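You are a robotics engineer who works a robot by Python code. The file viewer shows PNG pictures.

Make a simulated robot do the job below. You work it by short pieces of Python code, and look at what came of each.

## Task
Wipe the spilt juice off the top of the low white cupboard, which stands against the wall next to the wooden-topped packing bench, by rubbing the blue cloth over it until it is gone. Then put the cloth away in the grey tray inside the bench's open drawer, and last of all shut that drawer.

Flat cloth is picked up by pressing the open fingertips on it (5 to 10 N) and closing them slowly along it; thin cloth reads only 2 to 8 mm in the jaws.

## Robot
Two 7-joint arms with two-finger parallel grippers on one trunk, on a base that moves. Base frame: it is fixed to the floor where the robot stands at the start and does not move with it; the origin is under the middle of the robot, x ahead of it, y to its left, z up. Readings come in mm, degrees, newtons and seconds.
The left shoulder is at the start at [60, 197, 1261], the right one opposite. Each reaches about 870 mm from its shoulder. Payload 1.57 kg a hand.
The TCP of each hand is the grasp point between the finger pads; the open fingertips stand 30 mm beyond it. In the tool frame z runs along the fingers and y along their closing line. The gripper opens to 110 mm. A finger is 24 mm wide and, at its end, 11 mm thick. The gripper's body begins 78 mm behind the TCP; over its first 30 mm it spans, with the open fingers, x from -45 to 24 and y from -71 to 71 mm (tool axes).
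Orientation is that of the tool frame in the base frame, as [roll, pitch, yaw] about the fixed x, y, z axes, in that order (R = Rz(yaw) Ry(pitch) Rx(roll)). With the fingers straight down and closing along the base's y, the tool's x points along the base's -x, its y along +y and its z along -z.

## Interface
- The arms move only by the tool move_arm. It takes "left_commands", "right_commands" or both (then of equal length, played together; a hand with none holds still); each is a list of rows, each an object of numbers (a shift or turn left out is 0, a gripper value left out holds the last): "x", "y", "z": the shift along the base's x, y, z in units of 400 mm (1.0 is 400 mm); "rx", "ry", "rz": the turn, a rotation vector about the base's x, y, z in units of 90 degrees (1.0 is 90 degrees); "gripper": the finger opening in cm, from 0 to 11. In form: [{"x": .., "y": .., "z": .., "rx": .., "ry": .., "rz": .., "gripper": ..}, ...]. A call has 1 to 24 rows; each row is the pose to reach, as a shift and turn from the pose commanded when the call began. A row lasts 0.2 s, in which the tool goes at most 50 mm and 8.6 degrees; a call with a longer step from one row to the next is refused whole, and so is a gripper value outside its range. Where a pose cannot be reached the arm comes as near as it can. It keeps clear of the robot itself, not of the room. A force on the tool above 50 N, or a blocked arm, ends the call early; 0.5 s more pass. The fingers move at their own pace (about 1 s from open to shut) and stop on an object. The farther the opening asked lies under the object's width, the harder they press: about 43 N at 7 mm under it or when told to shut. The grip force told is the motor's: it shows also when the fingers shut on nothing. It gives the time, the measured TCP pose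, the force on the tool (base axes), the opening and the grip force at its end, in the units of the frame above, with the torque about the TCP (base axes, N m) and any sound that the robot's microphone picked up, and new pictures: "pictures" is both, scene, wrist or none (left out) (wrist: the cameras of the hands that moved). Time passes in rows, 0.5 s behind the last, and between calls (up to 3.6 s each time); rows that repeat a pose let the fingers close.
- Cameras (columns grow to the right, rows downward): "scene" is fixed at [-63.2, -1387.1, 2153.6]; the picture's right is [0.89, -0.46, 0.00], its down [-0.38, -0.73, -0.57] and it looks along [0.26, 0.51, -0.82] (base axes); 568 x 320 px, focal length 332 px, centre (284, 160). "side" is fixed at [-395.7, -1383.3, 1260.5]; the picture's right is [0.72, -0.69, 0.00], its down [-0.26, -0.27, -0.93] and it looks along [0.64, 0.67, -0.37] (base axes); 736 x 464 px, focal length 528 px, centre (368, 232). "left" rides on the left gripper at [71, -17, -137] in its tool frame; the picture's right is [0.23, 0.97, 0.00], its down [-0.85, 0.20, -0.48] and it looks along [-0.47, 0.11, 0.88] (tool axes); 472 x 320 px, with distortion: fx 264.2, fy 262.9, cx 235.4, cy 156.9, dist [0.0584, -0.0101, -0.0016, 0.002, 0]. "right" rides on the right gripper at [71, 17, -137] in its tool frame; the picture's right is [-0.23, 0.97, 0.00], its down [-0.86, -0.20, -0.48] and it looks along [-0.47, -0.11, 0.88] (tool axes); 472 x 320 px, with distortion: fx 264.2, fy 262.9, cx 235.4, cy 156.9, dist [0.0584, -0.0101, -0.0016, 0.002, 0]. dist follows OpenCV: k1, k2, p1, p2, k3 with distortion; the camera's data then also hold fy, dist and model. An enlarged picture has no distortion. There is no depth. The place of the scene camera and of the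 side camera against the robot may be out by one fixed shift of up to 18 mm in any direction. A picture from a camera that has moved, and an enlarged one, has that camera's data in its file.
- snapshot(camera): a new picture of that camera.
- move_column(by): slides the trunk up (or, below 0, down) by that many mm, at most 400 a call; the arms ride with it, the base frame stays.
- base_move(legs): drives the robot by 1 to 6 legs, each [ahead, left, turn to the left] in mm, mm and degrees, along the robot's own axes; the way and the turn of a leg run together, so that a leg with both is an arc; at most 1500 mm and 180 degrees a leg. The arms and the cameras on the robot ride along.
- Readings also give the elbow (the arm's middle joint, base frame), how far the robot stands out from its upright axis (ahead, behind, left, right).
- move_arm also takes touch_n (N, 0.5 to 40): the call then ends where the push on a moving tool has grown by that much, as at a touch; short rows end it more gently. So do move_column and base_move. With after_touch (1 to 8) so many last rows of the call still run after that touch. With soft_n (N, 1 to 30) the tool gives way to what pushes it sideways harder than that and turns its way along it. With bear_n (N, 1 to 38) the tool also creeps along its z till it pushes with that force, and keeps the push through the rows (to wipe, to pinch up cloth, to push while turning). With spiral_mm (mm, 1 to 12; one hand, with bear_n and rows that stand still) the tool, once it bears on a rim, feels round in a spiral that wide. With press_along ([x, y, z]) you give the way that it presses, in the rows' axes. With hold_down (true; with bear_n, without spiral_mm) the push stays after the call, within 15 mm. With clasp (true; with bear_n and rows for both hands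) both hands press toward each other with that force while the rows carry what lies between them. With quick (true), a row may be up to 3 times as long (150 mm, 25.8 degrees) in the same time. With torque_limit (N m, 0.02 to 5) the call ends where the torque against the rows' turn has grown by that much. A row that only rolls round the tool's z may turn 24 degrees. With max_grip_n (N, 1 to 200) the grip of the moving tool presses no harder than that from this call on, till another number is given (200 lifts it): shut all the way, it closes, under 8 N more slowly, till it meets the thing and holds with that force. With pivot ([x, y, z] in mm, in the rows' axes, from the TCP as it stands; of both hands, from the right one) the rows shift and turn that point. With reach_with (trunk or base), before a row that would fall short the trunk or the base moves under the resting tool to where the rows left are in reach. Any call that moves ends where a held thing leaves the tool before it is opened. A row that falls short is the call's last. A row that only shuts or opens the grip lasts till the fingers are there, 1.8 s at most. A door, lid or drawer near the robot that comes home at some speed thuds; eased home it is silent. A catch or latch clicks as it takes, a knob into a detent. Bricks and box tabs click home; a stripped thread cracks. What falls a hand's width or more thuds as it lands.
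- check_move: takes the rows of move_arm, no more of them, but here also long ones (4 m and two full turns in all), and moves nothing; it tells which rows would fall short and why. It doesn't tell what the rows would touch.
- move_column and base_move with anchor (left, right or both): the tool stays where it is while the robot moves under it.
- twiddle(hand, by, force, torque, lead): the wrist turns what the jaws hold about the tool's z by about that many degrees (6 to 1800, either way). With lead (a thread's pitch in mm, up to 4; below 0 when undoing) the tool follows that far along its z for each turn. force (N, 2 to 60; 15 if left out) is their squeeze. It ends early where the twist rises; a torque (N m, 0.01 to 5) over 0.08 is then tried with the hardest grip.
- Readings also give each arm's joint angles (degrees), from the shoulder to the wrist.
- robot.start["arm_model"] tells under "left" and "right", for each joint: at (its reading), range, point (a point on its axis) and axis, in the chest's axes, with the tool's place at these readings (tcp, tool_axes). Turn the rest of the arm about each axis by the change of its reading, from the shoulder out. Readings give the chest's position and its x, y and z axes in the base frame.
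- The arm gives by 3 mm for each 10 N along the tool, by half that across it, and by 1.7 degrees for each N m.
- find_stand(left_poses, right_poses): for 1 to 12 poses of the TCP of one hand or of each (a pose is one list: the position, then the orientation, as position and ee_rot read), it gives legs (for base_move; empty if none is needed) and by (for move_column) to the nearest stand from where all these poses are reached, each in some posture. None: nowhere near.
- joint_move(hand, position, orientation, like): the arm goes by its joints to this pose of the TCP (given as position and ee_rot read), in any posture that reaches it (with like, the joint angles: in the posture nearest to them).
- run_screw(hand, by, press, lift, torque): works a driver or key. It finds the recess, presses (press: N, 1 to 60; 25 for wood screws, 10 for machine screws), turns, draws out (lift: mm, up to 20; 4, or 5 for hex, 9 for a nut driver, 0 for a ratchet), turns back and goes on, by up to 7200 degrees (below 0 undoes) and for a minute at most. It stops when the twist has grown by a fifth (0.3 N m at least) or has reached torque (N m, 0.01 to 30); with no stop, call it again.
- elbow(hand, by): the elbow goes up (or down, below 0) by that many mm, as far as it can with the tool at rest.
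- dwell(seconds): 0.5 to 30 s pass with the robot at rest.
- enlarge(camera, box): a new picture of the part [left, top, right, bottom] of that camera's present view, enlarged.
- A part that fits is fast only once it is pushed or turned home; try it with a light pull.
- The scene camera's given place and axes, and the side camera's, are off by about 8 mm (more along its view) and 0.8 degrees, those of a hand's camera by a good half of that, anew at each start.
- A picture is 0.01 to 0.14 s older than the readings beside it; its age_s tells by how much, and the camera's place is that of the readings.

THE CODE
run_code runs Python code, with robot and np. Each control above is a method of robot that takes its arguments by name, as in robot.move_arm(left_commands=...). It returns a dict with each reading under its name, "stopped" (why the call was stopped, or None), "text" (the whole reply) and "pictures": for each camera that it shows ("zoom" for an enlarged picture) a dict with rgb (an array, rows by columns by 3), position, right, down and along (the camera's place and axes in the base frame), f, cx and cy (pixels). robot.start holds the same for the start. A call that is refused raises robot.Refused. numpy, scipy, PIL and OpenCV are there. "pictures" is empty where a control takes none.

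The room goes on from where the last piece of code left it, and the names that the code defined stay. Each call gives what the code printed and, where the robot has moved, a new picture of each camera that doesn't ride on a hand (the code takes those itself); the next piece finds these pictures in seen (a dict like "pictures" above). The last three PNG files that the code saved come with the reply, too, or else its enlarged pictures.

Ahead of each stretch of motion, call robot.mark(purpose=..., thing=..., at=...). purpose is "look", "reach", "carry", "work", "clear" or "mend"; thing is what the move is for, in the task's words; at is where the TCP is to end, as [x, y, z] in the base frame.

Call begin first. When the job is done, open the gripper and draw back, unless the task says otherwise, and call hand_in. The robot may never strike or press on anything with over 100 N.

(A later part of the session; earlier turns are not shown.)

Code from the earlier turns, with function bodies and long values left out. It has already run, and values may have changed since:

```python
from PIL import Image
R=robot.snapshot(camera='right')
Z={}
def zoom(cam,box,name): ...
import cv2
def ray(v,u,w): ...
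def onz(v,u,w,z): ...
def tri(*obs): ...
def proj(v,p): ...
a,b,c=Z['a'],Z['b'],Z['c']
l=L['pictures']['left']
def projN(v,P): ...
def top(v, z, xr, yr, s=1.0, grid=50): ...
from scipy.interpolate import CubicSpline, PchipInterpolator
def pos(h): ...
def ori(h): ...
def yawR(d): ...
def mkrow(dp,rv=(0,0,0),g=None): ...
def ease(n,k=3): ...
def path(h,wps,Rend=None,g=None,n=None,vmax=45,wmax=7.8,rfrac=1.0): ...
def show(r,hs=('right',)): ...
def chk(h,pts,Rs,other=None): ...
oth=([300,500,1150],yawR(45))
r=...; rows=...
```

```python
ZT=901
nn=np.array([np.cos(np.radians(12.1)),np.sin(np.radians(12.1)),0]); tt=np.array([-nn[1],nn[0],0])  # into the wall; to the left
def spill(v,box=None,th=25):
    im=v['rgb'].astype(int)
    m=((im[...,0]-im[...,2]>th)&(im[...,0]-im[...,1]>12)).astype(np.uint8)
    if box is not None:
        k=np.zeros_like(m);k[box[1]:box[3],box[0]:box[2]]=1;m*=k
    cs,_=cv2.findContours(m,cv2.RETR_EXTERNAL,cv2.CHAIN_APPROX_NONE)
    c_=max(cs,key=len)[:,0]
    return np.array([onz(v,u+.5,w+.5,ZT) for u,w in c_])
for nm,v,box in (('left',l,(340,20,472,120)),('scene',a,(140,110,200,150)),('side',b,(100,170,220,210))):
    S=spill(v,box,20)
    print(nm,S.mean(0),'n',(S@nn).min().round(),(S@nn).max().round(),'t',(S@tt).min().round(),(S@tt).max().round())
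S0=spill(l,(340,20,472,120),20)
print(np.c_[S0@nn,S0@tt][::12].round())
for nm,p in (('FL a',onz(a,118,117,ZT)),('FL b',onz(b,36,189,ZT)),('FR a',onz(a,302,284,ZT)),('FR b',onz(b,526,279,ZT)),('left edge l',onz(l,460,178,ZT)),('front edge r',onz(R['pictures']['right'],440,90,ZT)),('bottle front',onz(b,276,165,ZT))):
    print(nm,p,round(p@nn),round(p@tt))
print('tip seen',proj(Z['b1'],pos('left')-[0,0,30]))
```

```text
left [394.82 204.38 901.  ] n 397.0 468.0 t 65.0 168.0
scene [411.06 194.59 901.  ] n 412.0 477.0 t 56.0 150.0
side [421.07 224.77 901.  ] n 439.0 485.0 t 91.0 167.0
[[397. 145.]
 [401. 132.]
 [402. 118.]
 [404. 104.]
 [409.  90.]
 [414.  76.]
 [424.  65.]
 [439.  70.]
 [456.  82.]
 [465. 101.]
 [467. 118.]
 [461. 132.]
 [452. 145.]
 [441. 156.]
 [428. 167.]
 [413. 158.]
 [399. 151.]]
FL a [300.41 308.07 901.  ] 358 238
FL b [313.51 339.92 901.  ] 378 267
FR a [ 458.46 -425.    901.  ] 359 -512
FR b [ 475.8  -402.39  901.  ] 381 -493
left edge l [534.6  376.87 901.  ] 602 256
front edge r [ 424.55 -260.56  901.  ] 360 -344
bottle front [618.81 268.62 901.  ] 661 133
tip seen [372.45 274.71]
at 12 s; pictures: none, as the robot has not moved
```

```python
def W(n_,t_,z): return n_*nn+t_*tt+np.array([0,0,z])
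end=W(432,55,950)
rows=path('left',[(612,-132,995),W(500,-170,1020),W(440,-40,990),end],yawR(13),vmax=38)
t=robot.check_move(left_commands=rows)['text']; print(len(rows),t)
if 'every row' in t:
    robot.mark(purpose='carry',thing='blue cloth',at=[round(float(v)) for v in end])
    r=robot.move_arm(left_commands=rows,pictures='wrist'); show(r,('left',))
    l2=r['pictures']['left']
    Image.fromarray(l2['rgb']).resize((944,640),Image.LANCZOS).save('l.png')
    zoom('side',[170,70,370,190],'b1')
    zoom('scene',[200,10,340,110],'a1')
```

```text
14 every row is in reach
t 16.0 stopped None
left [409.8, 144.2, 947.1] [179.9, -0.4, -167.0] F [0.3, -1.0, 0.2] M [-0.06, 0.0, 0.02] w 9.4 gf 40.3 q [25.7, 41.3, 2.4, 118.8, -5.2, 20.2, -6.1] elb [276.4, 94.7, 1472.1]
left joints allow a turn about the tool's z of [220.0, -240.0]
b1 (464, 736, 3) {'position': array([ -395.7, -1383.3,  1260.5]), 'right': array([ 0.72, -0.69,  0.  ]), 'down': array([-0.26, -0.27, -0.93]), 'along': array([ 0.64,  0.67, -0.37]), 'f': 1944.3, 'cx': 728.6, 'cy': 607.4, 'age_s': 0.103}
a1 (320, 568, 3) {'position': array([  -63.2, -1387.1,  2153.6]), 'right': array([ 0.89, -0.46,  0.  ]), 'down': array([-0.38, -0.73, -0.57]), 'along': array([ 0.26,  0.51, -0.82]), 'f': 1060.7, 'cx': 328.8, 'cy': 480.0, 'age_s': 0.074}
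at 16 s; pictures: scene, side, l.png, b1.png, a1.png
```

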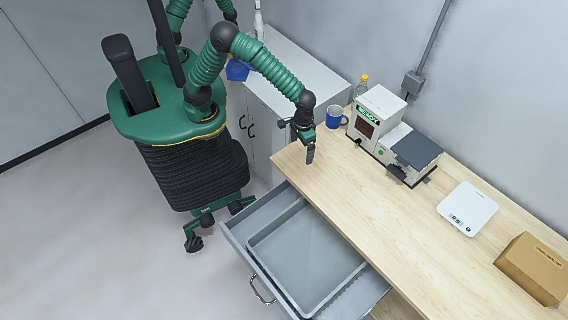

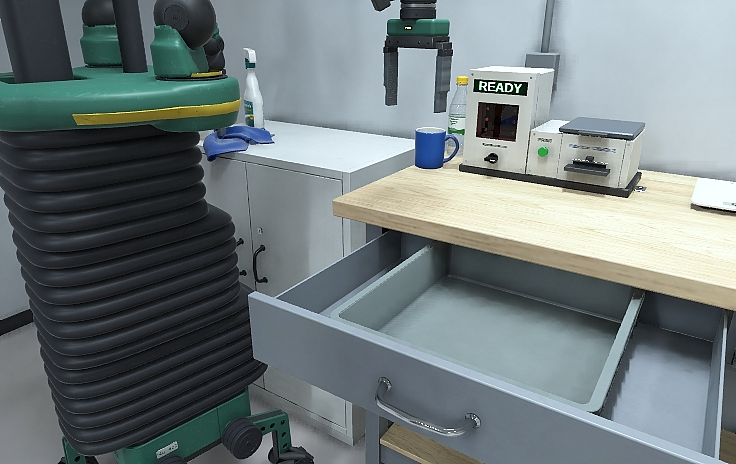

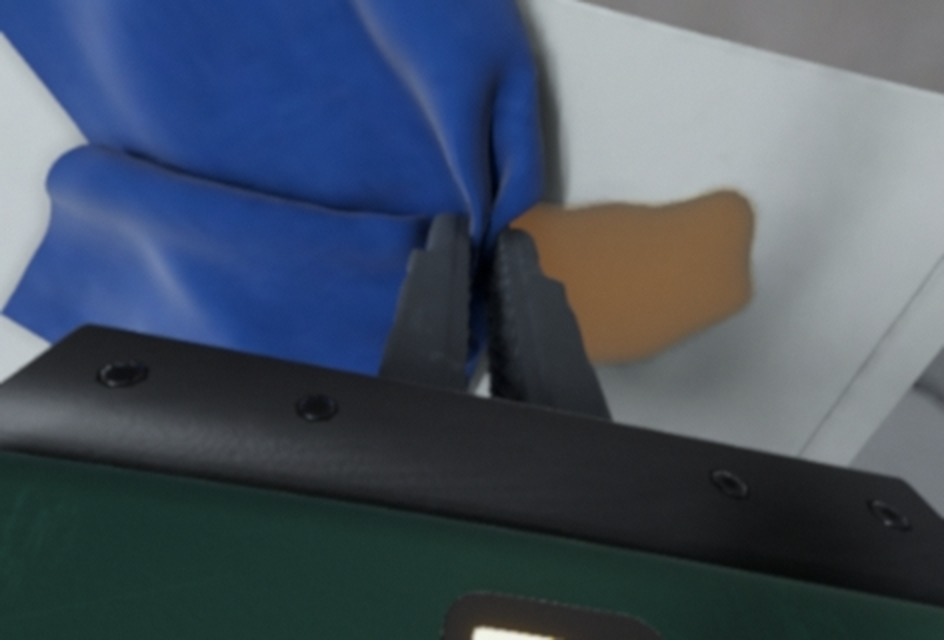

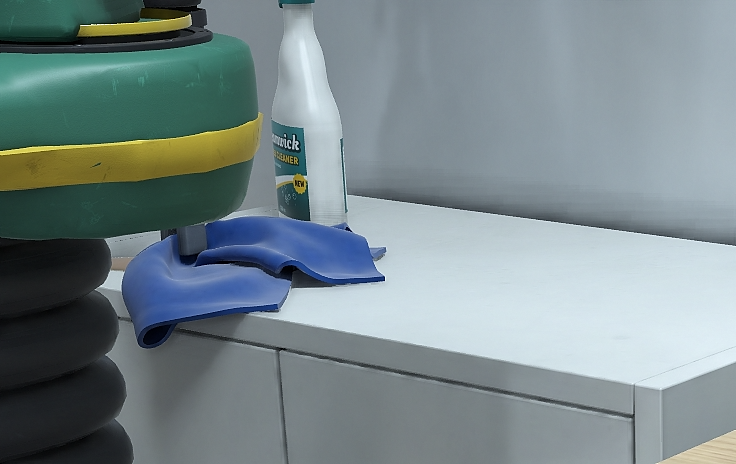

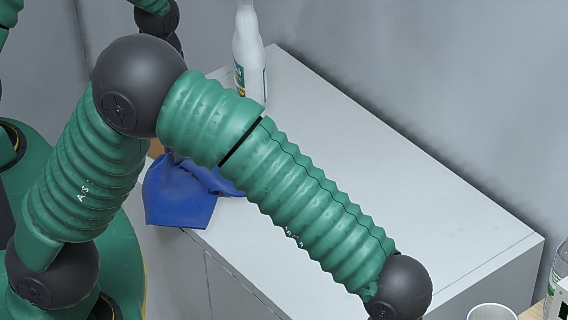

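```python
def topnt(v,z,nr,tr,s=2.0,grid=25):
    ns=np.arange(nr[1],nr[0],-1/s); ts=np.arange(tr[1],tr[0],-1/s)
    N,T=np.meshgrid(ns,ts,indexing='ij')
    u,w=projN(v,N[...,None]*nn+T[...,None]*tt+np.array([0,0,z]))
    im=cv2.remap(np.ascontiguousarray(v['rgb']),(u-0.5).astype(np.float32),(w-0.5).astype(np.float32),cv2.INTER_CUBIC)
    ov=im.copy()
    xs=range(int(np.ceil(nr[0]/grid))*grid,nr[1],grid); ys=range(int(np.ceil(tr[0]/grid))*grid,tr[1],grid)
    for x in xs: i=int((nr[1]-x)*s); cv2.line(ov,(0,i),(im.shape[1],i),(255,255,0),1)
    for y in ys: j=int((tr[1]-y)*s); cv2.line(ov,(j,0),(j,im.shape[0]),(255,255,0),1)
    im=cv2.addWeighted(im,0.8,ov,0.2,0)
    for x in xs: cv2.putText(im,str(x),(0,int((nr[1]-x)*s)),0,0.4,(255,0,0),1)
    for y in ys: cv2.putText(im,str(y),(int((tr[1]-y)*s),12),0,0.4,(255,0,0),1)
    return im
Image.fromarray(topnt(l2,ZT,(300,600),(-100,300))).save('t.png')
for u,w in ((345,226),(386,252),(385,280),(290,283),(278,310)):
    for z in (903,920):
        p=onz(Z['b1'],u,w,z+9); print(u,w,z,round(p@nn),round(p@tt))
p=onz(Z['a1'],252,103,910);print('bottle',p@nn,p@tt)
```

```text
345 226 903 653 80
345 226 920 588 14
386 252 903 584 -39
386 252 920 523 -99
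385 280 903 497 -120
385 280 920 440 -176
290 283 903 444 -63
290 283 920 389 -122
278 310 903 369 -128
278 310 920 318 -183
bottle 646.9460099028337 97.05396960726621
at 16 s; pictures: t.png
```

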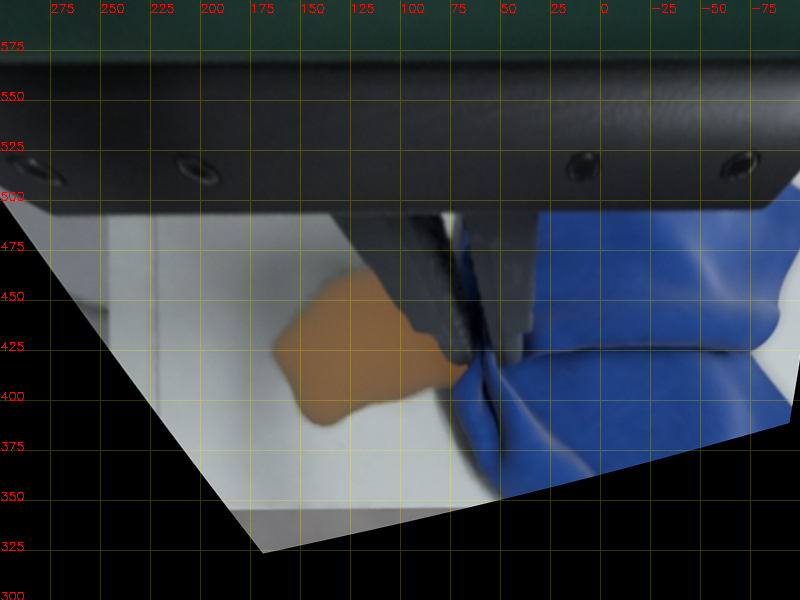

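```python
def rub(nts,n,dz=0,pre=0):
    p0=pos('left'); P=np.array([[p0@nn,p0@tt]]+nts,float)
    d=np.r_[0,np.cumsum(np.linalg.norm(np.diff(P,axis=0),axis=1)**0.7)]
    f=PchipInterpolator(d,P,axis=0)
    rows=[mkrow((0,0,dz*(i+1)/pre)) for i in range(pre)]
    for s in np.linspace(0,d[-1],n+1)[1:]:
        q=f(s); rows.append(mkrow(W(q[0],q[1],p0[2]+dz)-p0))
    return rows
rows=rub([[428,183],[398,172],[410,60],[440,175],[455,150],[448,45]],22,dz=-9,pre=2)
st=np.diff(np.array([[q['x'],q['y']] for q in rows])*400,axis=0); print(np.linalg.norm(st,axis=1).round())
t=robot.check_move(left_commands=rows)['text']; print(len(rows),t)
if 'every row' in t and np.linalg.norm(st,axis=1).max()<49:
    robot.mark(purpose='work',thing='spilt juice',at=[round(float(v)) for v in W(448,45,938)])
    r=robot.move_arm(left_commands=rows,bear_n=10,pictures='wrist'); show(r,('left',))
    l3=r['pictures']['left']
    Image.fromarray(l3['rgb']).resize((944,640),Image.LANCZOS).save('l.png')
    Image.fromarray(topnt(l3,ZT,(300,600),(-100,300))).save('t.png')
    zoom('side',[170,70,370,190],'b1')
```

```text
[ 0. 45. 36. 26. 16.  5. 19. 14. 23. 34. 33. 19.  7. 28. 37. 32. 15. 16.
 19. 20. 23. 27. 30.]
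24 every row is in reach
t 21.3 stopped None
left [428.9, 139.3, 939.4] [179.6, 0.0, -166.9] F [-1.1, 5.2, 10.6] M [0.07, -0.08, 0.02] w 9.4 gf 39.7 q [23.0, 44.3, 1.5, 114.8, -4.2, 20.8, -4.9] elb [293.7, 89.8, 1459.1]
left joints allow a turn about the tool's z of [220.0, -230.0]
b1 (464, 736, 3) {'position': array([ -395.7, -1383.3,  1260.5]), 'right': array([ 0.72, -0.69,  0.  ]), 'down': array([-0.26, -0.27, -0.93]), 'along': array([ 0.64,  0.67, -0.37]), 'f': 1944.3, 'cx': 728.6, 'cy': 607.4, 'age_s': 0.094}
at 21 s; pictures: scene, side, l.png, t.png, b1.png
```

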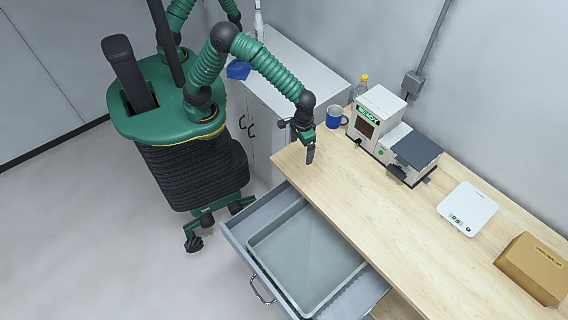

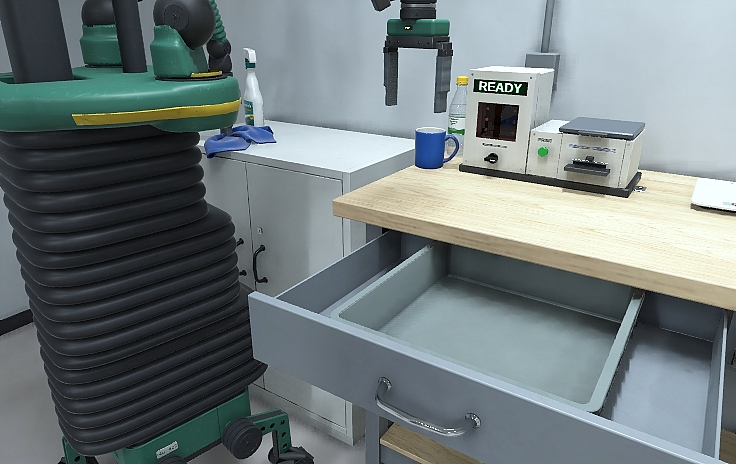

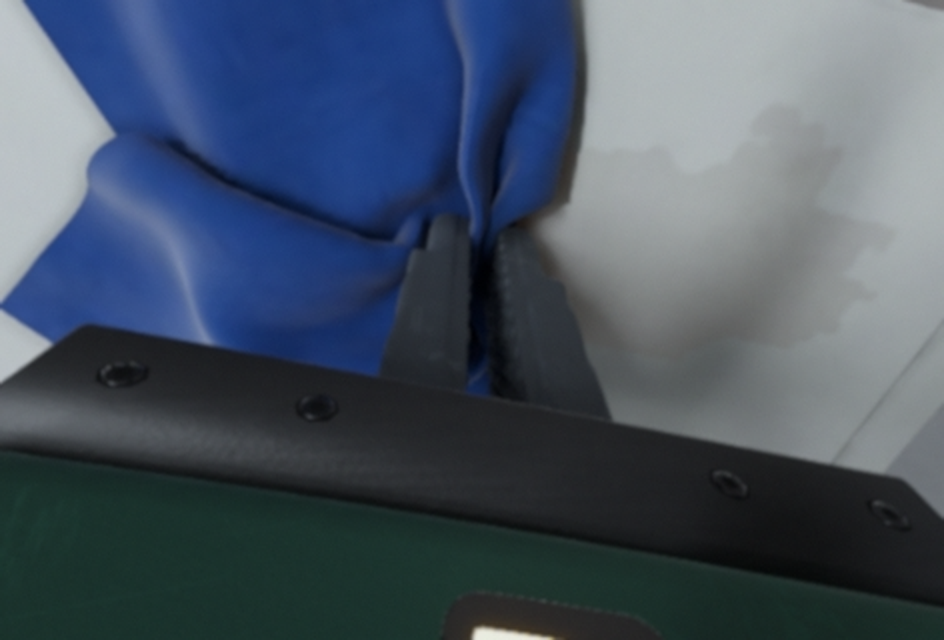

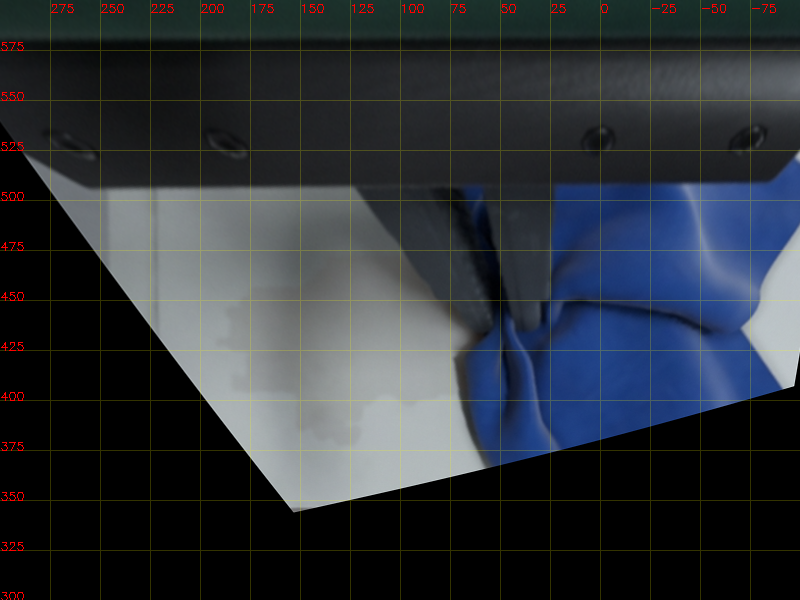

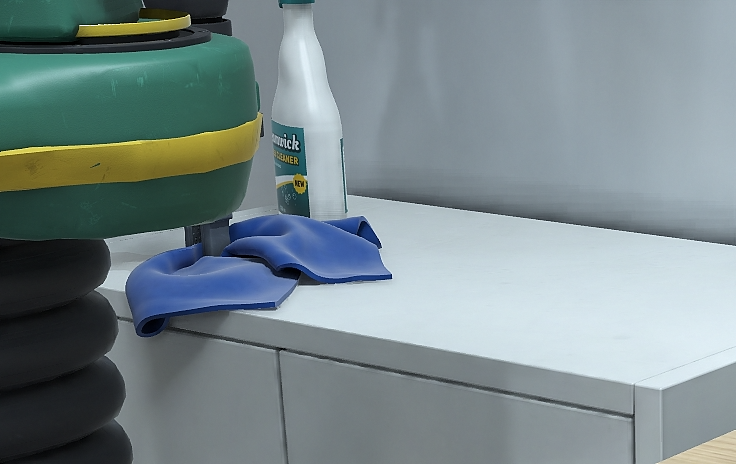

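```python
def enh(v,name,nr=(300,600),tr=(-100,300)):
    ns=np.arange(nr[1],nr[0],-.5); ts=np.arange(tr[1],tr[0],-.5)
    N,T=np.meshgrid(ns,ts,indexing='ij')
    im=v['rgb'].astype(np.float32)
    g=cv2.GaussianBlur(im,(0,0),1.2)
    k=(g[...,0]-g[...,2])/(g.mean(-1)+1)
    ok=(abs(k)<0.15)&(g.mean(-1)>110)
    m=np.median(k[ok])
    col=cv2.applyColorMap(np.clip((k-m)*1600+100,0,255).astype(np.uint8),cv2.COLORMAP_JET)[...,::-1]
    vv=dict(v);vv['rgb']=col
    Image.fromarray(np.vstack([topnt(v,ZT,nr,tr,s=1.6),topnt(vv,ZT,nr,tr,s=1.6)])).save(name)
def dorub(nts,n=24,F=11):
    rows=rub(nts,n)
    st=np.linalg.norm(np.diff(np.array([[0,0]]+[[q['x'],q['y']] for q in rows])*400,axis=0),axis=1); print(st.round())
    t=robot.check_move(left_commands=rows)['text']; print(len(rows),t)
    assert 'every row' in t and st.max()<49.5
    robot.mark(purpose='work',thing='spilt juice',at=[round(float(v)) for v in W(*nts[-1],939)])
    r=robot.move_arm(left_commands=rows,bear_n=F,pictures='wrist'); show(r,('left',))
    return r['pictures']['left']
def rub(nts,n,dz=0,pre=0):
    p0=pos('left'); P=np.array([[p0@nn,p0@tt]]+nts,float)
    d=np.r_[0,np.cumsum(np.linalg.norm(np.diff(P,axis=0),axis=1)**0.85)]
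    rows=[]
    for s in np.linspace(0,d[-1],n+1)[1:]:
        i=min(np.searchsorted(d,s,side='right')-1,len(d)-2); e=(s-d[i])/(d[i+1]-d[i])
        e=0.55*e+0.45*(1-np.cos(np.pi*e))/2
        q=P[i]+(P[i+1]-P[i])*e; rows.append(mkrow(W(q[0],q[1],p0[2])-p0))
    return rows
l4=dorub([[452,205],[428,208],[426,35],[402,35],[388,190],[408,205],[412,10]])
Image.fromarray(l4['rgb']).resize((944,640),Image.LANCZOS).save('l.png')
enh(l4,'t.png')
zoom('side',[170,70,370,190],'b1')
```

```text
[25. 36. 40. 35. 23. 23. 25. 36. 41. 37. 28. 20. 19. 34. 40. 37. 26. 24.
 20. 34. 40. 41. 35. 24.]
24 every row is in reach
t 26.7 stopped None
left [400.3, 96.6, 938.1] [179.6, -0.1, -166.9] F [-1.8, 5.6, 11.6] M [0.08, -0.09, 0.03] w 8.6 gf 37.6 q [17.0, 41.1, 0.2, 123.9, -2.4, 15.1, -1.3] elb [289.6, 60.2, 1470.5]
left joints allow a turn about the tool's z of [230.0, -230.0]
b1 (464, 736, 3) {'position': array([ -395.7, -1383.3,  1260.5]), 'right': array([ 0.72, -0.69,  0.  ]), 'down': array([-0.26, -0.27, -0.93]), 'along': array([ 0.64,  0.67, -0.37]), 'f': 1944.3, 'cx': 728.6, 'cy': 607.4, 'age_s': 0.086}
at 27 s; pictures: scene, side, l.png, t.png, b1.png
```

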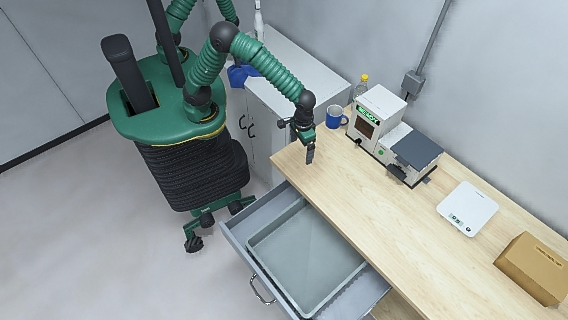

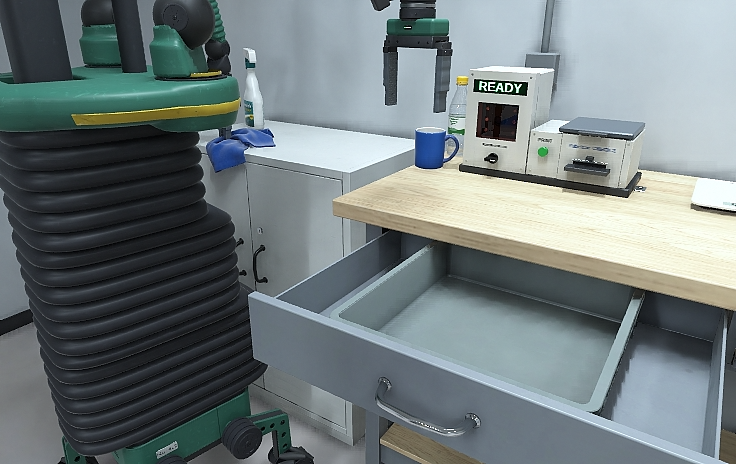

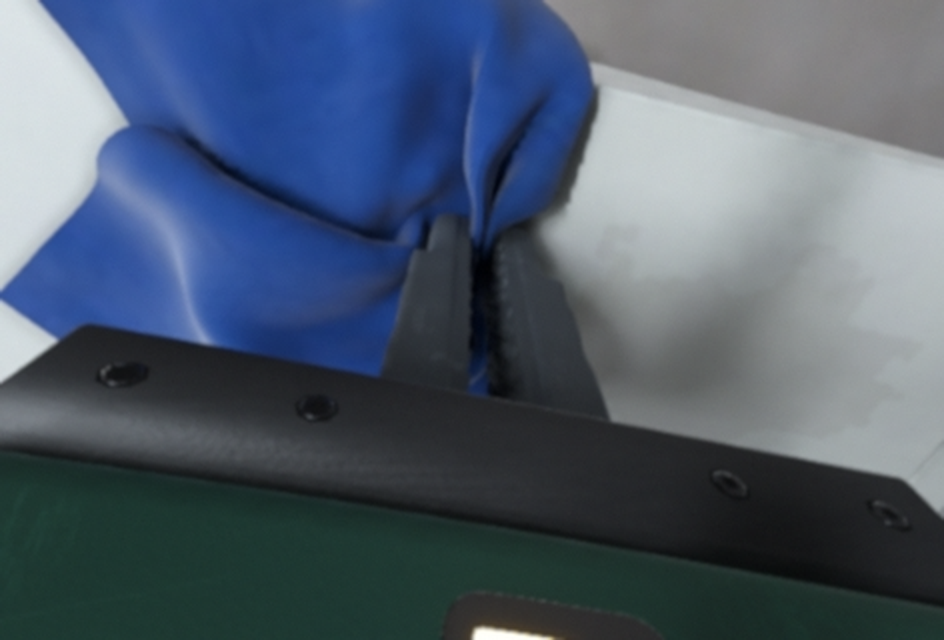

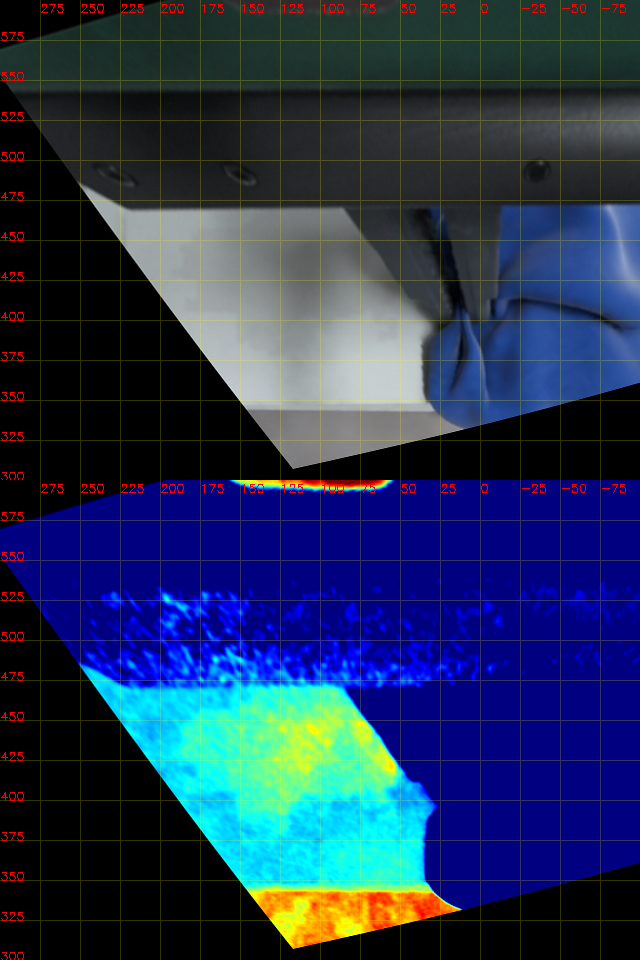

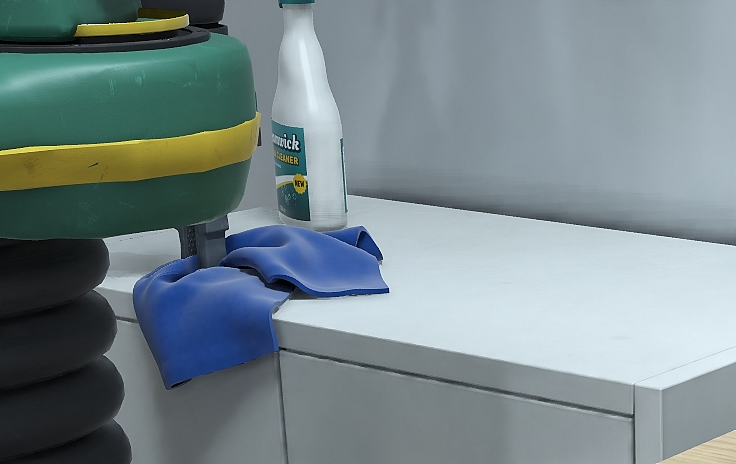

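```python
l5=dorub([[425,205],[445,208],[441,45],[460,50],[463,195],[440,190],[448,5]],F=12)
Image.fromarray(l5['rgb']).resize((944,640),Image.LANCZOS).save('l.png')
enh(l5,'t.png')
zoom('side',[170,70,370,190],'b1')
```

```text
[24. 34. 40. 40. 34. 22. 19. 27. 37. 40. 34. 21. 20. 28. 38. 38. 29. 16.
 18. 32. 39. 40. 35. 24.]
24 every row is in reach
t 32.2 stopped None
left [437.6, 98.3, 938.3] [179.7, 0.1, -166.9] F [-0.9, 6.4, 12.8] M [0.12, -0.06, 0.02] w 8.6 gf 36.7 q [16.0, 43.9, 0.4, 116.0, -1.9, 19.9, -0.8] elb [303.2, 61.0, 1460.0]
left joints allow a turn about the tool's z of [230.0, -230.0]
b1 (464, 736, 3) {'position': array([ -395.7, -1383.3,  1260.5]), 'right': array([ 0.72, -0.69,  0.  ]), 'down': array([-0.26, -0.27, -0.93]), 'along': array([ 0.64,  0.67, -0.37]), 'f': 1944.3, 'cx': 728.6, 'cy': 607.4, 'age_s': 0.078}
at 32 s; pictures: scene, side, l.png, t.png, b1.png
```

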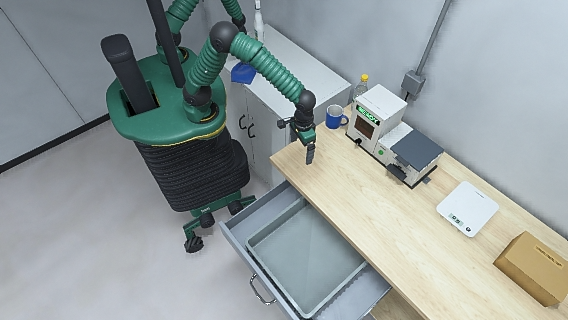

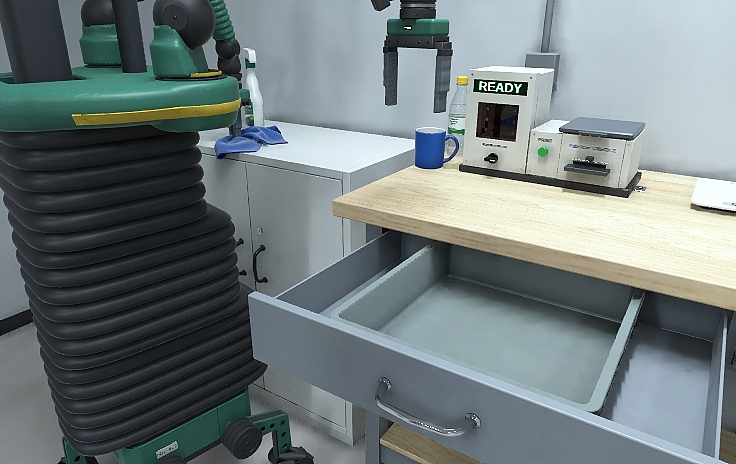

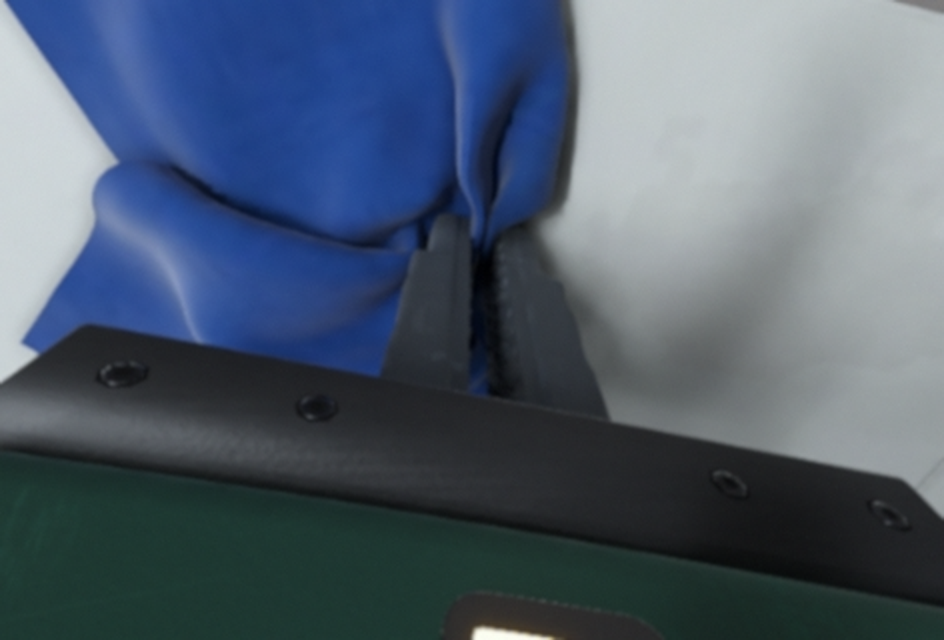

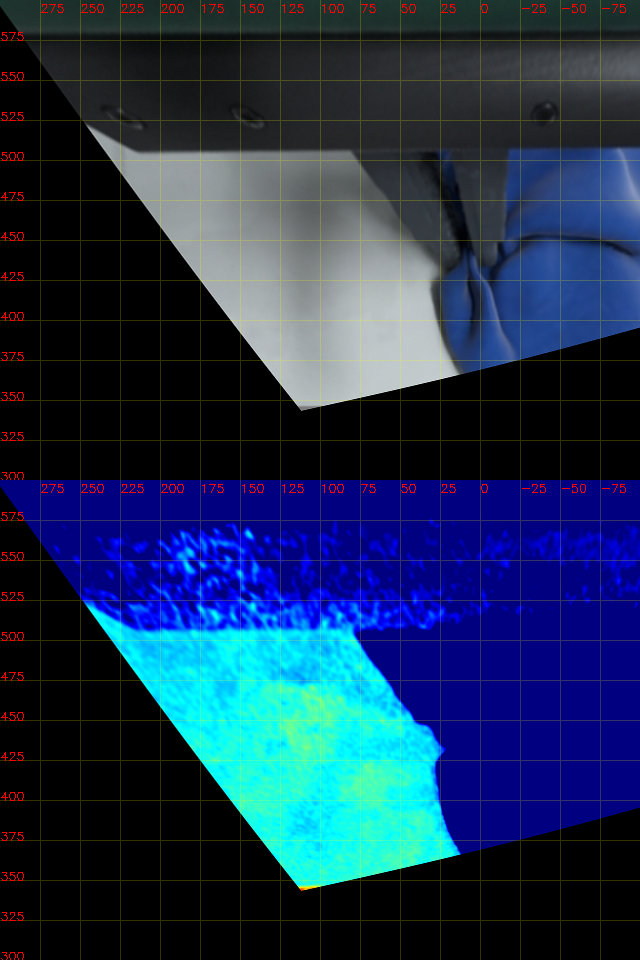

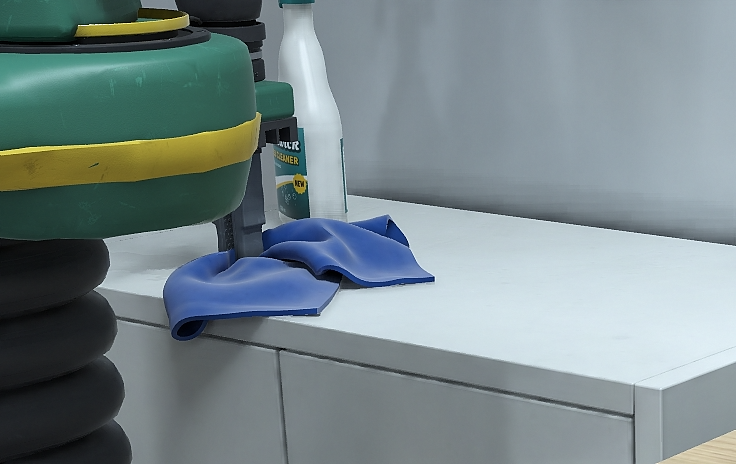

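```python
def avgshot(cam='left',n=8):
    vs=[robot.snapshot(camera=cam)['pictures'][cam] for _ in range(n)]
    v=dict(vs[-1]); v['f32']=np.mean([x['rgb'].astype(np.float32) for x in vs],0); v['rgb']=v['f32'].round().astype(np.uint8); return v
def hp(v,nr=(325,525),tr=(-25,260),s=3):
    im=v.get('f32',v['rgb']).astype(np.float32)
    g=cv2.GaussianBlur(im,(0,0),0.8)
    lum=g.mean(-1); k=(g[...,0]-g[...,2])/(lum+1)
    ok=((abs(k)<0.12)&(lum>95)).astype(np.float32)
    bg=cv2.GaussianBlur(lum*ok,(0,0),7)/(cv2.GaussianBlur(ok,(0,0),7)+1e-3)
    h=np.clip(128+(lum/(bg+1)-1)*3000,0,255).astype(np.uint8)
    m=np.median(k[ok>0])
    c_=np.clip(128+(k-m)*3500,0,255).astype(np.uint8)
    out=[]
    for x in (h,c_):
        vv=dict(v);vv['rgb']=np.dstack([x]*3); out.append(topnt(vv,ZT,nr,tr,s=s,grid=50))
    return np.vstack(out)
v5=avgshot()
Image.fromarray(np.hstack([hp(l4,s=2),hp(v5,s=2)])).save('h.png')
```

```text
at 32 s; pictures: h.png
```

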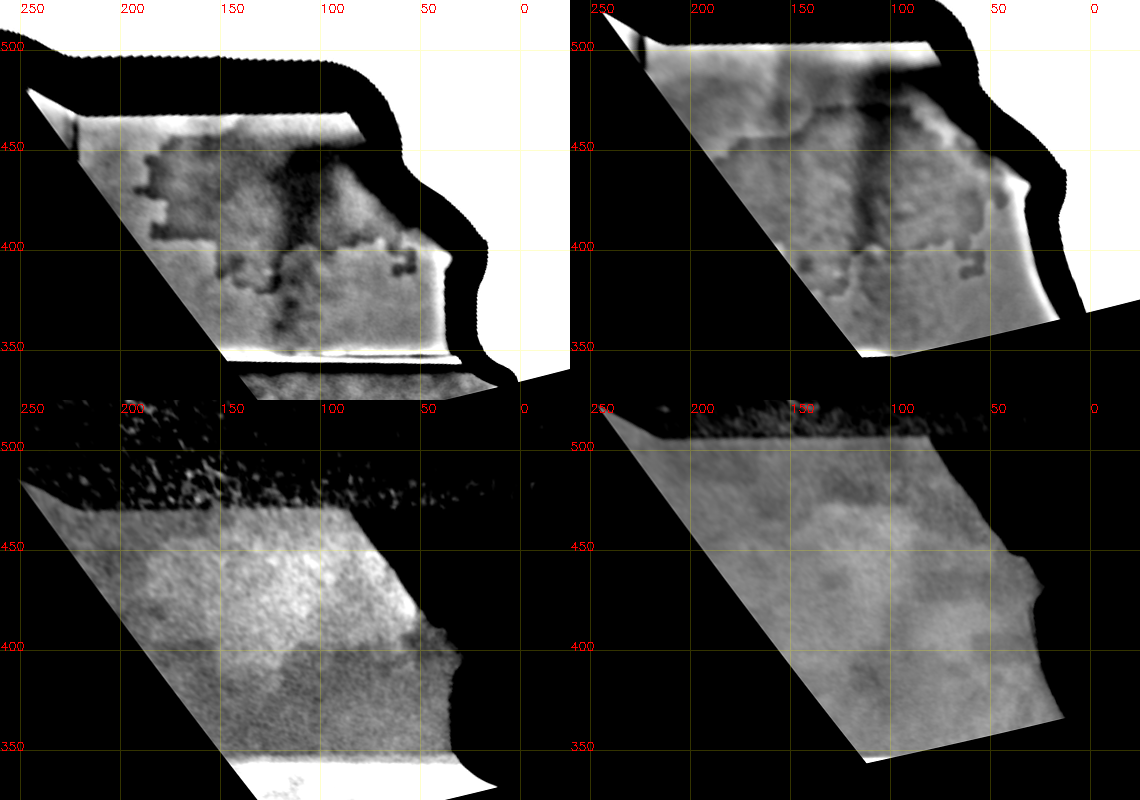

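```python
l6=dorub([[463,100],[458,195],[434,205],[432,50],[410,50],[412,200],[392,185],[396,25]],F=12)
Image.fromarray(l6['rgb']).resize((944,640),Image.LANCZOS).save('l.png')
v6=avgshot()
Image.fromarray(np.hstack([hp(v5,s=2),hp(v6,s=2)])).save('h.png')
zoom('side',[170,70,370,190],'b1')
```

```text
[26. 36. 30. 22. 35. 33. 20. 13. 31. 39. 38. 29. 18. 17. 34. 39. 36. 24.
 25. 24. 36. 40. 36. 25.]
24 every row is in reach
t 37.6 stopped None
left [382.5, 108.3, 940.0] [179.7, 0.1, -166.9] F [0.1, 5.8, 13.3] M [0.1, -0.11, 0.05] w 8.7 gf 35.8 q [19.4, 40.1, -0.3, 127.1, -0.8, 12.5, -5.6] elb [284.4, 70.8, 1474.8]
left joints allow a turn about the tool's z of [230.0, -240.0]
b1 (464, 736, 3) {'position': array([ -395.7, -1383.3,  1260.5]), 'right': array([ 0.72, -0.69,  0.  ]), 'down': array([-0.26, -0.27, -0.93]), 'along': array([ 0.64,  0.67, -0.37]), 'f': 1944.3, 'cx': 728.6, 'cy': 607.4, 'age_s': 0.103}
at 38 s; pictures: scene, side, l.png, h.png, b1.png
```

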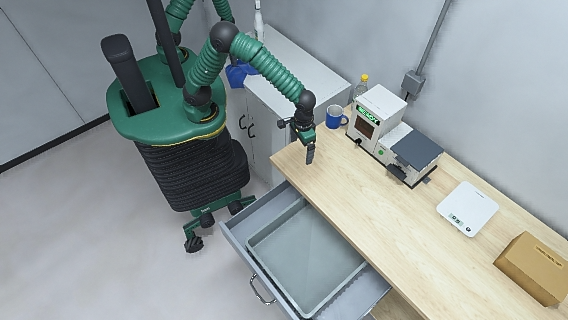

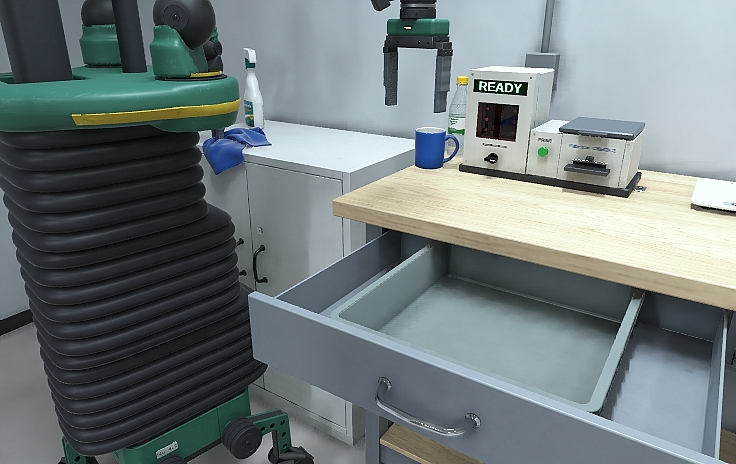

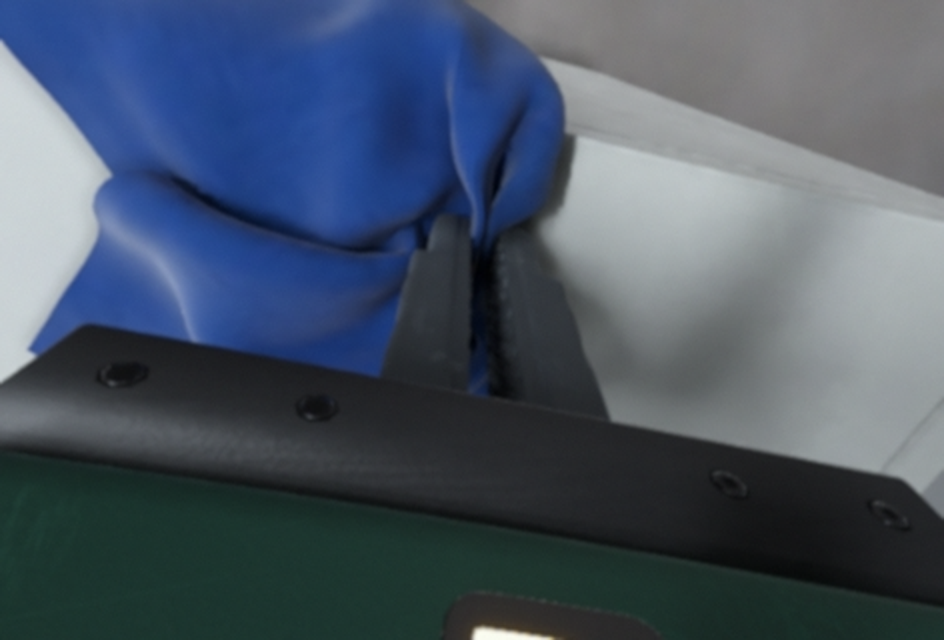

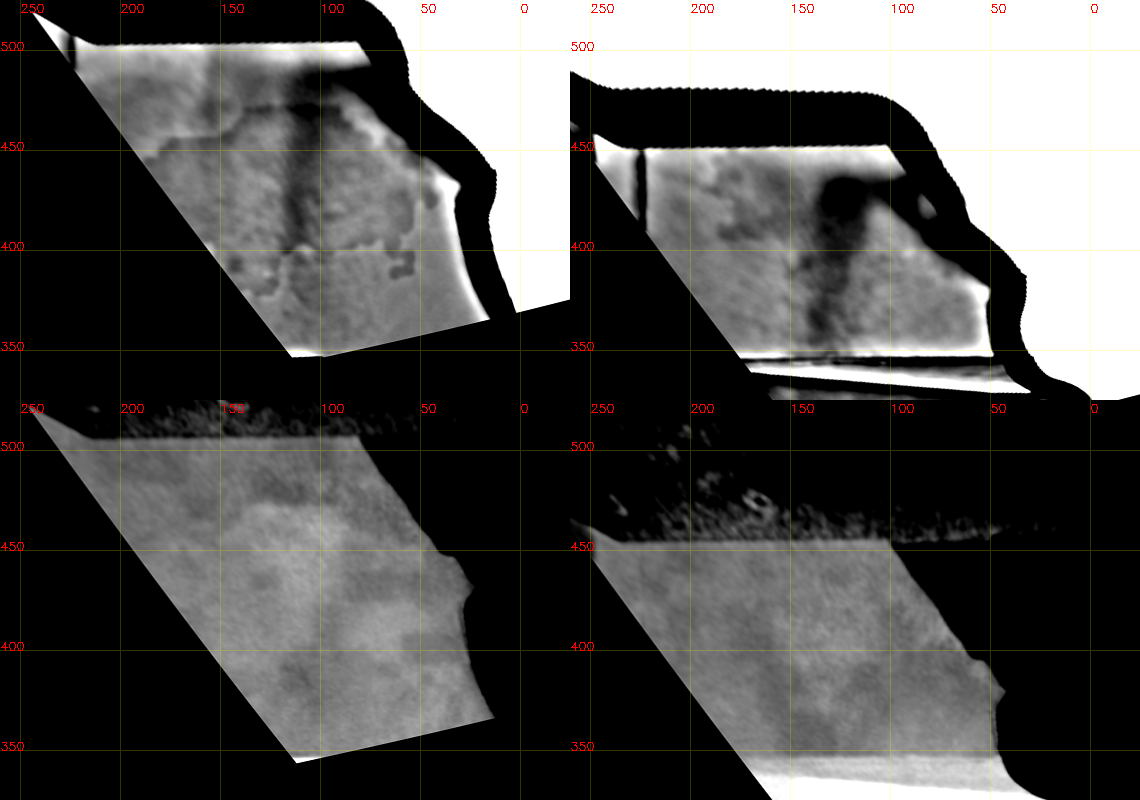

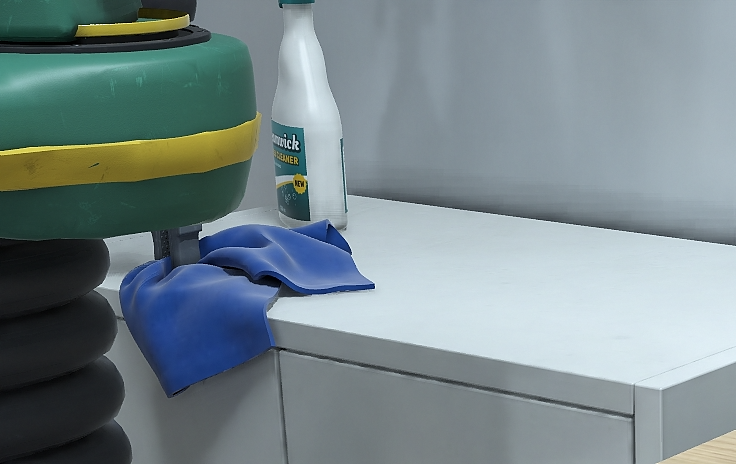

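```python
r2=robot.snapshot(camera='right')['pictures']['right']
Image.fromarray(r2['rgb']).resize((944,640),Image.LANCZOS).save('r.png')
c2=zoom('scene',[200,165,410,320],'c2')
d2=zoom('side',[230,200,736,464],'d2')
```

```text
c2 (320, 568, 3) {'position': array([  -63.2, -1387.1,  2153.6]), 'right': array([ 0.89, -0.46,  0.  ]), 'down': array([-0.38, -0.73, -0.57]), 'along': array([ 0.26,  0.51, -0.82]), 'f': 684.3, 'cx': 240.6, 'cy': -10.3, 'age_s': 0.075}
d2 (464, 736, 3) {'position': array([ -395.7, -1383.3,  1260.5]), 'right': array([ 0.72, -0.69,  0.  ]), 'down': array([-0.26, -0.27, -0.93]), 'along': array([ 0.64,  0.67, -0.37]), 'f': 768.5, 'cx': 200.7, 'cy': 126.5, 'age_s': 0.103}
at 38 s; pictures: r.png, c2.png, d2.png
```

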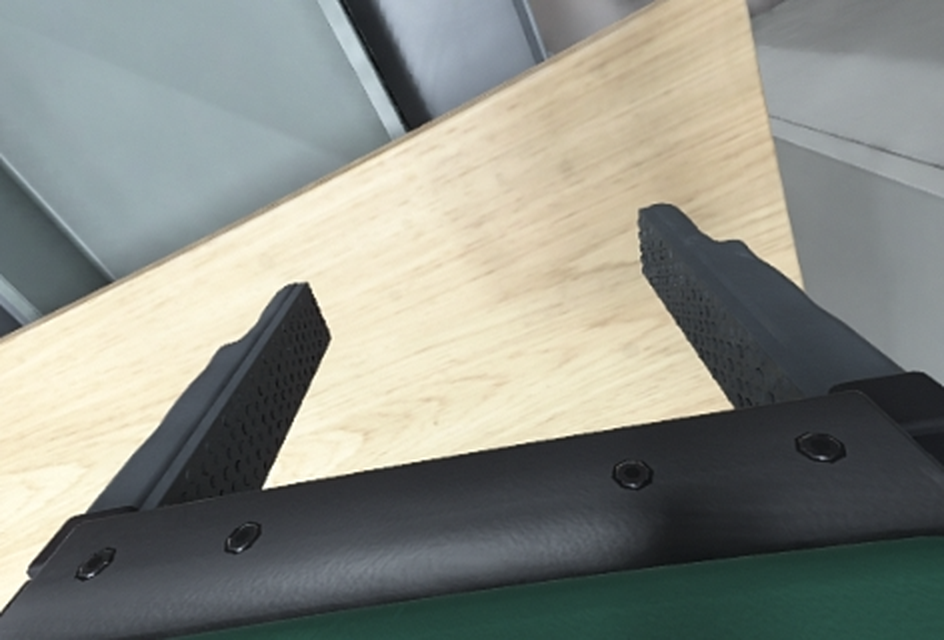

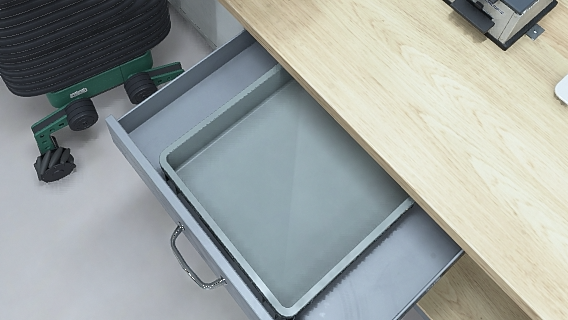

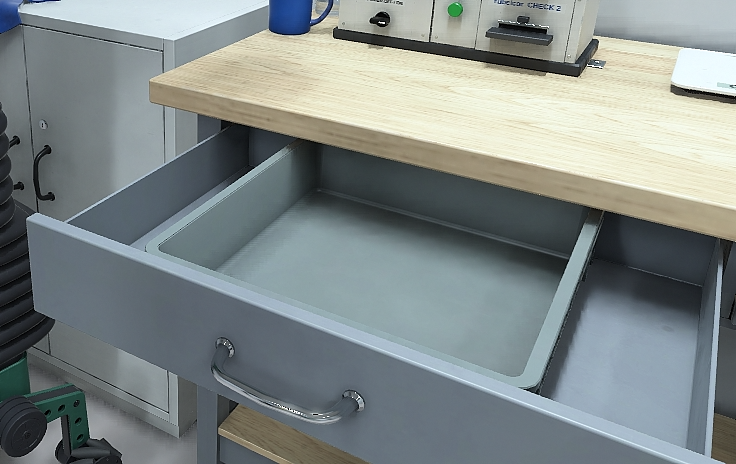

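```python
def NT(p): p=np.array(p); return np.array([p@nn,p@tt,p[2]]).round()
def T(name,*o):
    p,e=tri(*o); print(name,p,NT(p),e); return p
def onn(v,u,w,n_):
    o,d=ray(v,u,w); return o+d*(n_-o@nn)/(d@nn)
def ont(v,u,w,t_):
    o,d=ray(v,u,w); return o+d*(t_-o@tt)/(d@tt)
pf=T('front top left outer',(c2,106,118),(d2,27,217))
T('handle L foot',(c2,181,227),(d2,225,347))
T('handle R foot',(c2,223,281),(d2,354,400))
T('tray FL',(c2,160,156),(d2,146,246))
T('tray FR',(c2,288,317),(d2,533,391))
print('front bottom left',NT(onn(d2,35,310,pf@nn)))
print('front top right-ish',NT(onn(d2,690,462,pf@nn)))
for z in (850,860,870):
    print(z,'tray left rim at bench',NT(onz(c2,279,65,z)),NT(onz(d2,292,142,z)),NT(onz(r2,202,66,z)),NT(onz(r2,170,0,z)),NT(onz(R['pictures']['right'],87,97,z)))
    print(z,'tray right rim',NT(onz(c2,414,202,z)),NT(onz(d2,602,212,z)),NT(onz(r2,12,162,z)))
    print(z,'drawer right side',NT(onz(c2,464,251,z)),NT(onz(d2,722,250,z)))
for z in (760,770,780,790):
    print(z,'floor back left',NT(onz(d2,318,190,z)),'floor back right',NT(onz(d2,570,258,z)),'floor left',NT(onz(c2,176,171,z)),NT(onz(c2,293,80,z)),'floor right',NT(onz(r2,56,139,z)))
for z in (895,900,905):
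    print(z,'bench edge',NT(onz(r2,0,172,z)),NT(onz(r2,330,2,z)),NT(onz(R['pictures']['right'],204,37,z)),NT(onz(r2,373,0,z)),NT(onz(d2,150,80,z)))
```

```text
front top left outer [ -38.1 -748.6  877.9] [-194. -724.  878.] [1.3, 1.3]
handle L foot [   7.5 -997.   827.5] [-202. -976.  828.] [4.1, 4.1]
handle R foot [   34.8 -1118.1   827.9] [ -200. -1101.   828.] [6.3, 6.3]
tray FL [  26.1 -866.   866.8] [-156. -852.  867.] [3.0, 3.0]
tray FR [  106.5 -1227.4   861.4] [ -153. -1222.   861.] [7.3, 7.3]
front bottom left [-194. -721.  762.]
front top right-ish [ -194. -1315.   883.]
850 tray left rim at bench [ 166. -845.  850.] [ 198. -825.  850.] [ 164. -825.  850.] [  73. -824.  850.] [ 163. -815.  850.]
850 tray right rim [  169. -1232.   850.] [  214. -1210.   850.] [  169. -1209.   850.]
850 drawer right side [  172. -1352.   850.] [  193. -1326.   850.]
860 tray left rim at bench [ 162. -849.  860.] [ 177. -836.  860.] [ 163. -824.  860.] [  74. -822.  860.] [ 163. -809.  860.]
860 tray right rim [  165. -1233.   860.] [  193. -1212.   860.] [  168. -1198.   860.]
860 drawer right side [  168. -1352.   860.] [  172. -1324.   860.]
870 tray left rim at bench [ 158. -853.  870.] [ 155. -847.  870.] [ 162. -822.  870.] [  75. -820.  870.] [ 163. -802.  870.]
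870 tray right rim [  161. -1234.   870.] [  171. -1213.   870.] [  167. -1188.   870.]
870 drawer right side [  164. -1352.   870.] [  151. -1323.   870.]
760 floor back left [ 251. -844.  760.] floor back right [  256. -1184.   760.] floor left [-131. -863.  760.] [ 201. -860.  760.] floor right [  175. -1186.   760.]
770 floor back left [ 233. -852.  770.] floor back right [  237. -1186.   770.] floor left [-133. -866.  770.] [ 197. -864.  770.] floor right [  174. -1178.   770.]
780 floor back left [ 214. -861.  780.] floor back right [  219. -1187.   780.] floor left [-135. -869.  780.] [ 193. -867.  780.] floor right [  173. -1169.   780.]
790 floor back left [ 195. -869.  790.] floor back right [  200. -1189.   790.] floor left [-136. -873.  790.] [ 189. -871.  790.] floor right [  172. -1161.   790.]
895 bench edge [  170. -1191.   895.] [ 162. -643.  895.] [ 163. -600.  895.] [ 183. -598.  895.] [ 196. -582.  895.]
900 bench edge [  169. -1185.   900.] [ 162. -645.  900.] [ 163. -600.  900.] [ 182. -600.  900.] [ 184. -591.  900.]
905 bench edge [  168. -1179.   905.] [ 161. -646.  905.] [ 163. -599.  905.] [ 181. -602.  905.] [ 172. -601.  905.]
at 38 s; pictures: none, as the robot has not moved
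```

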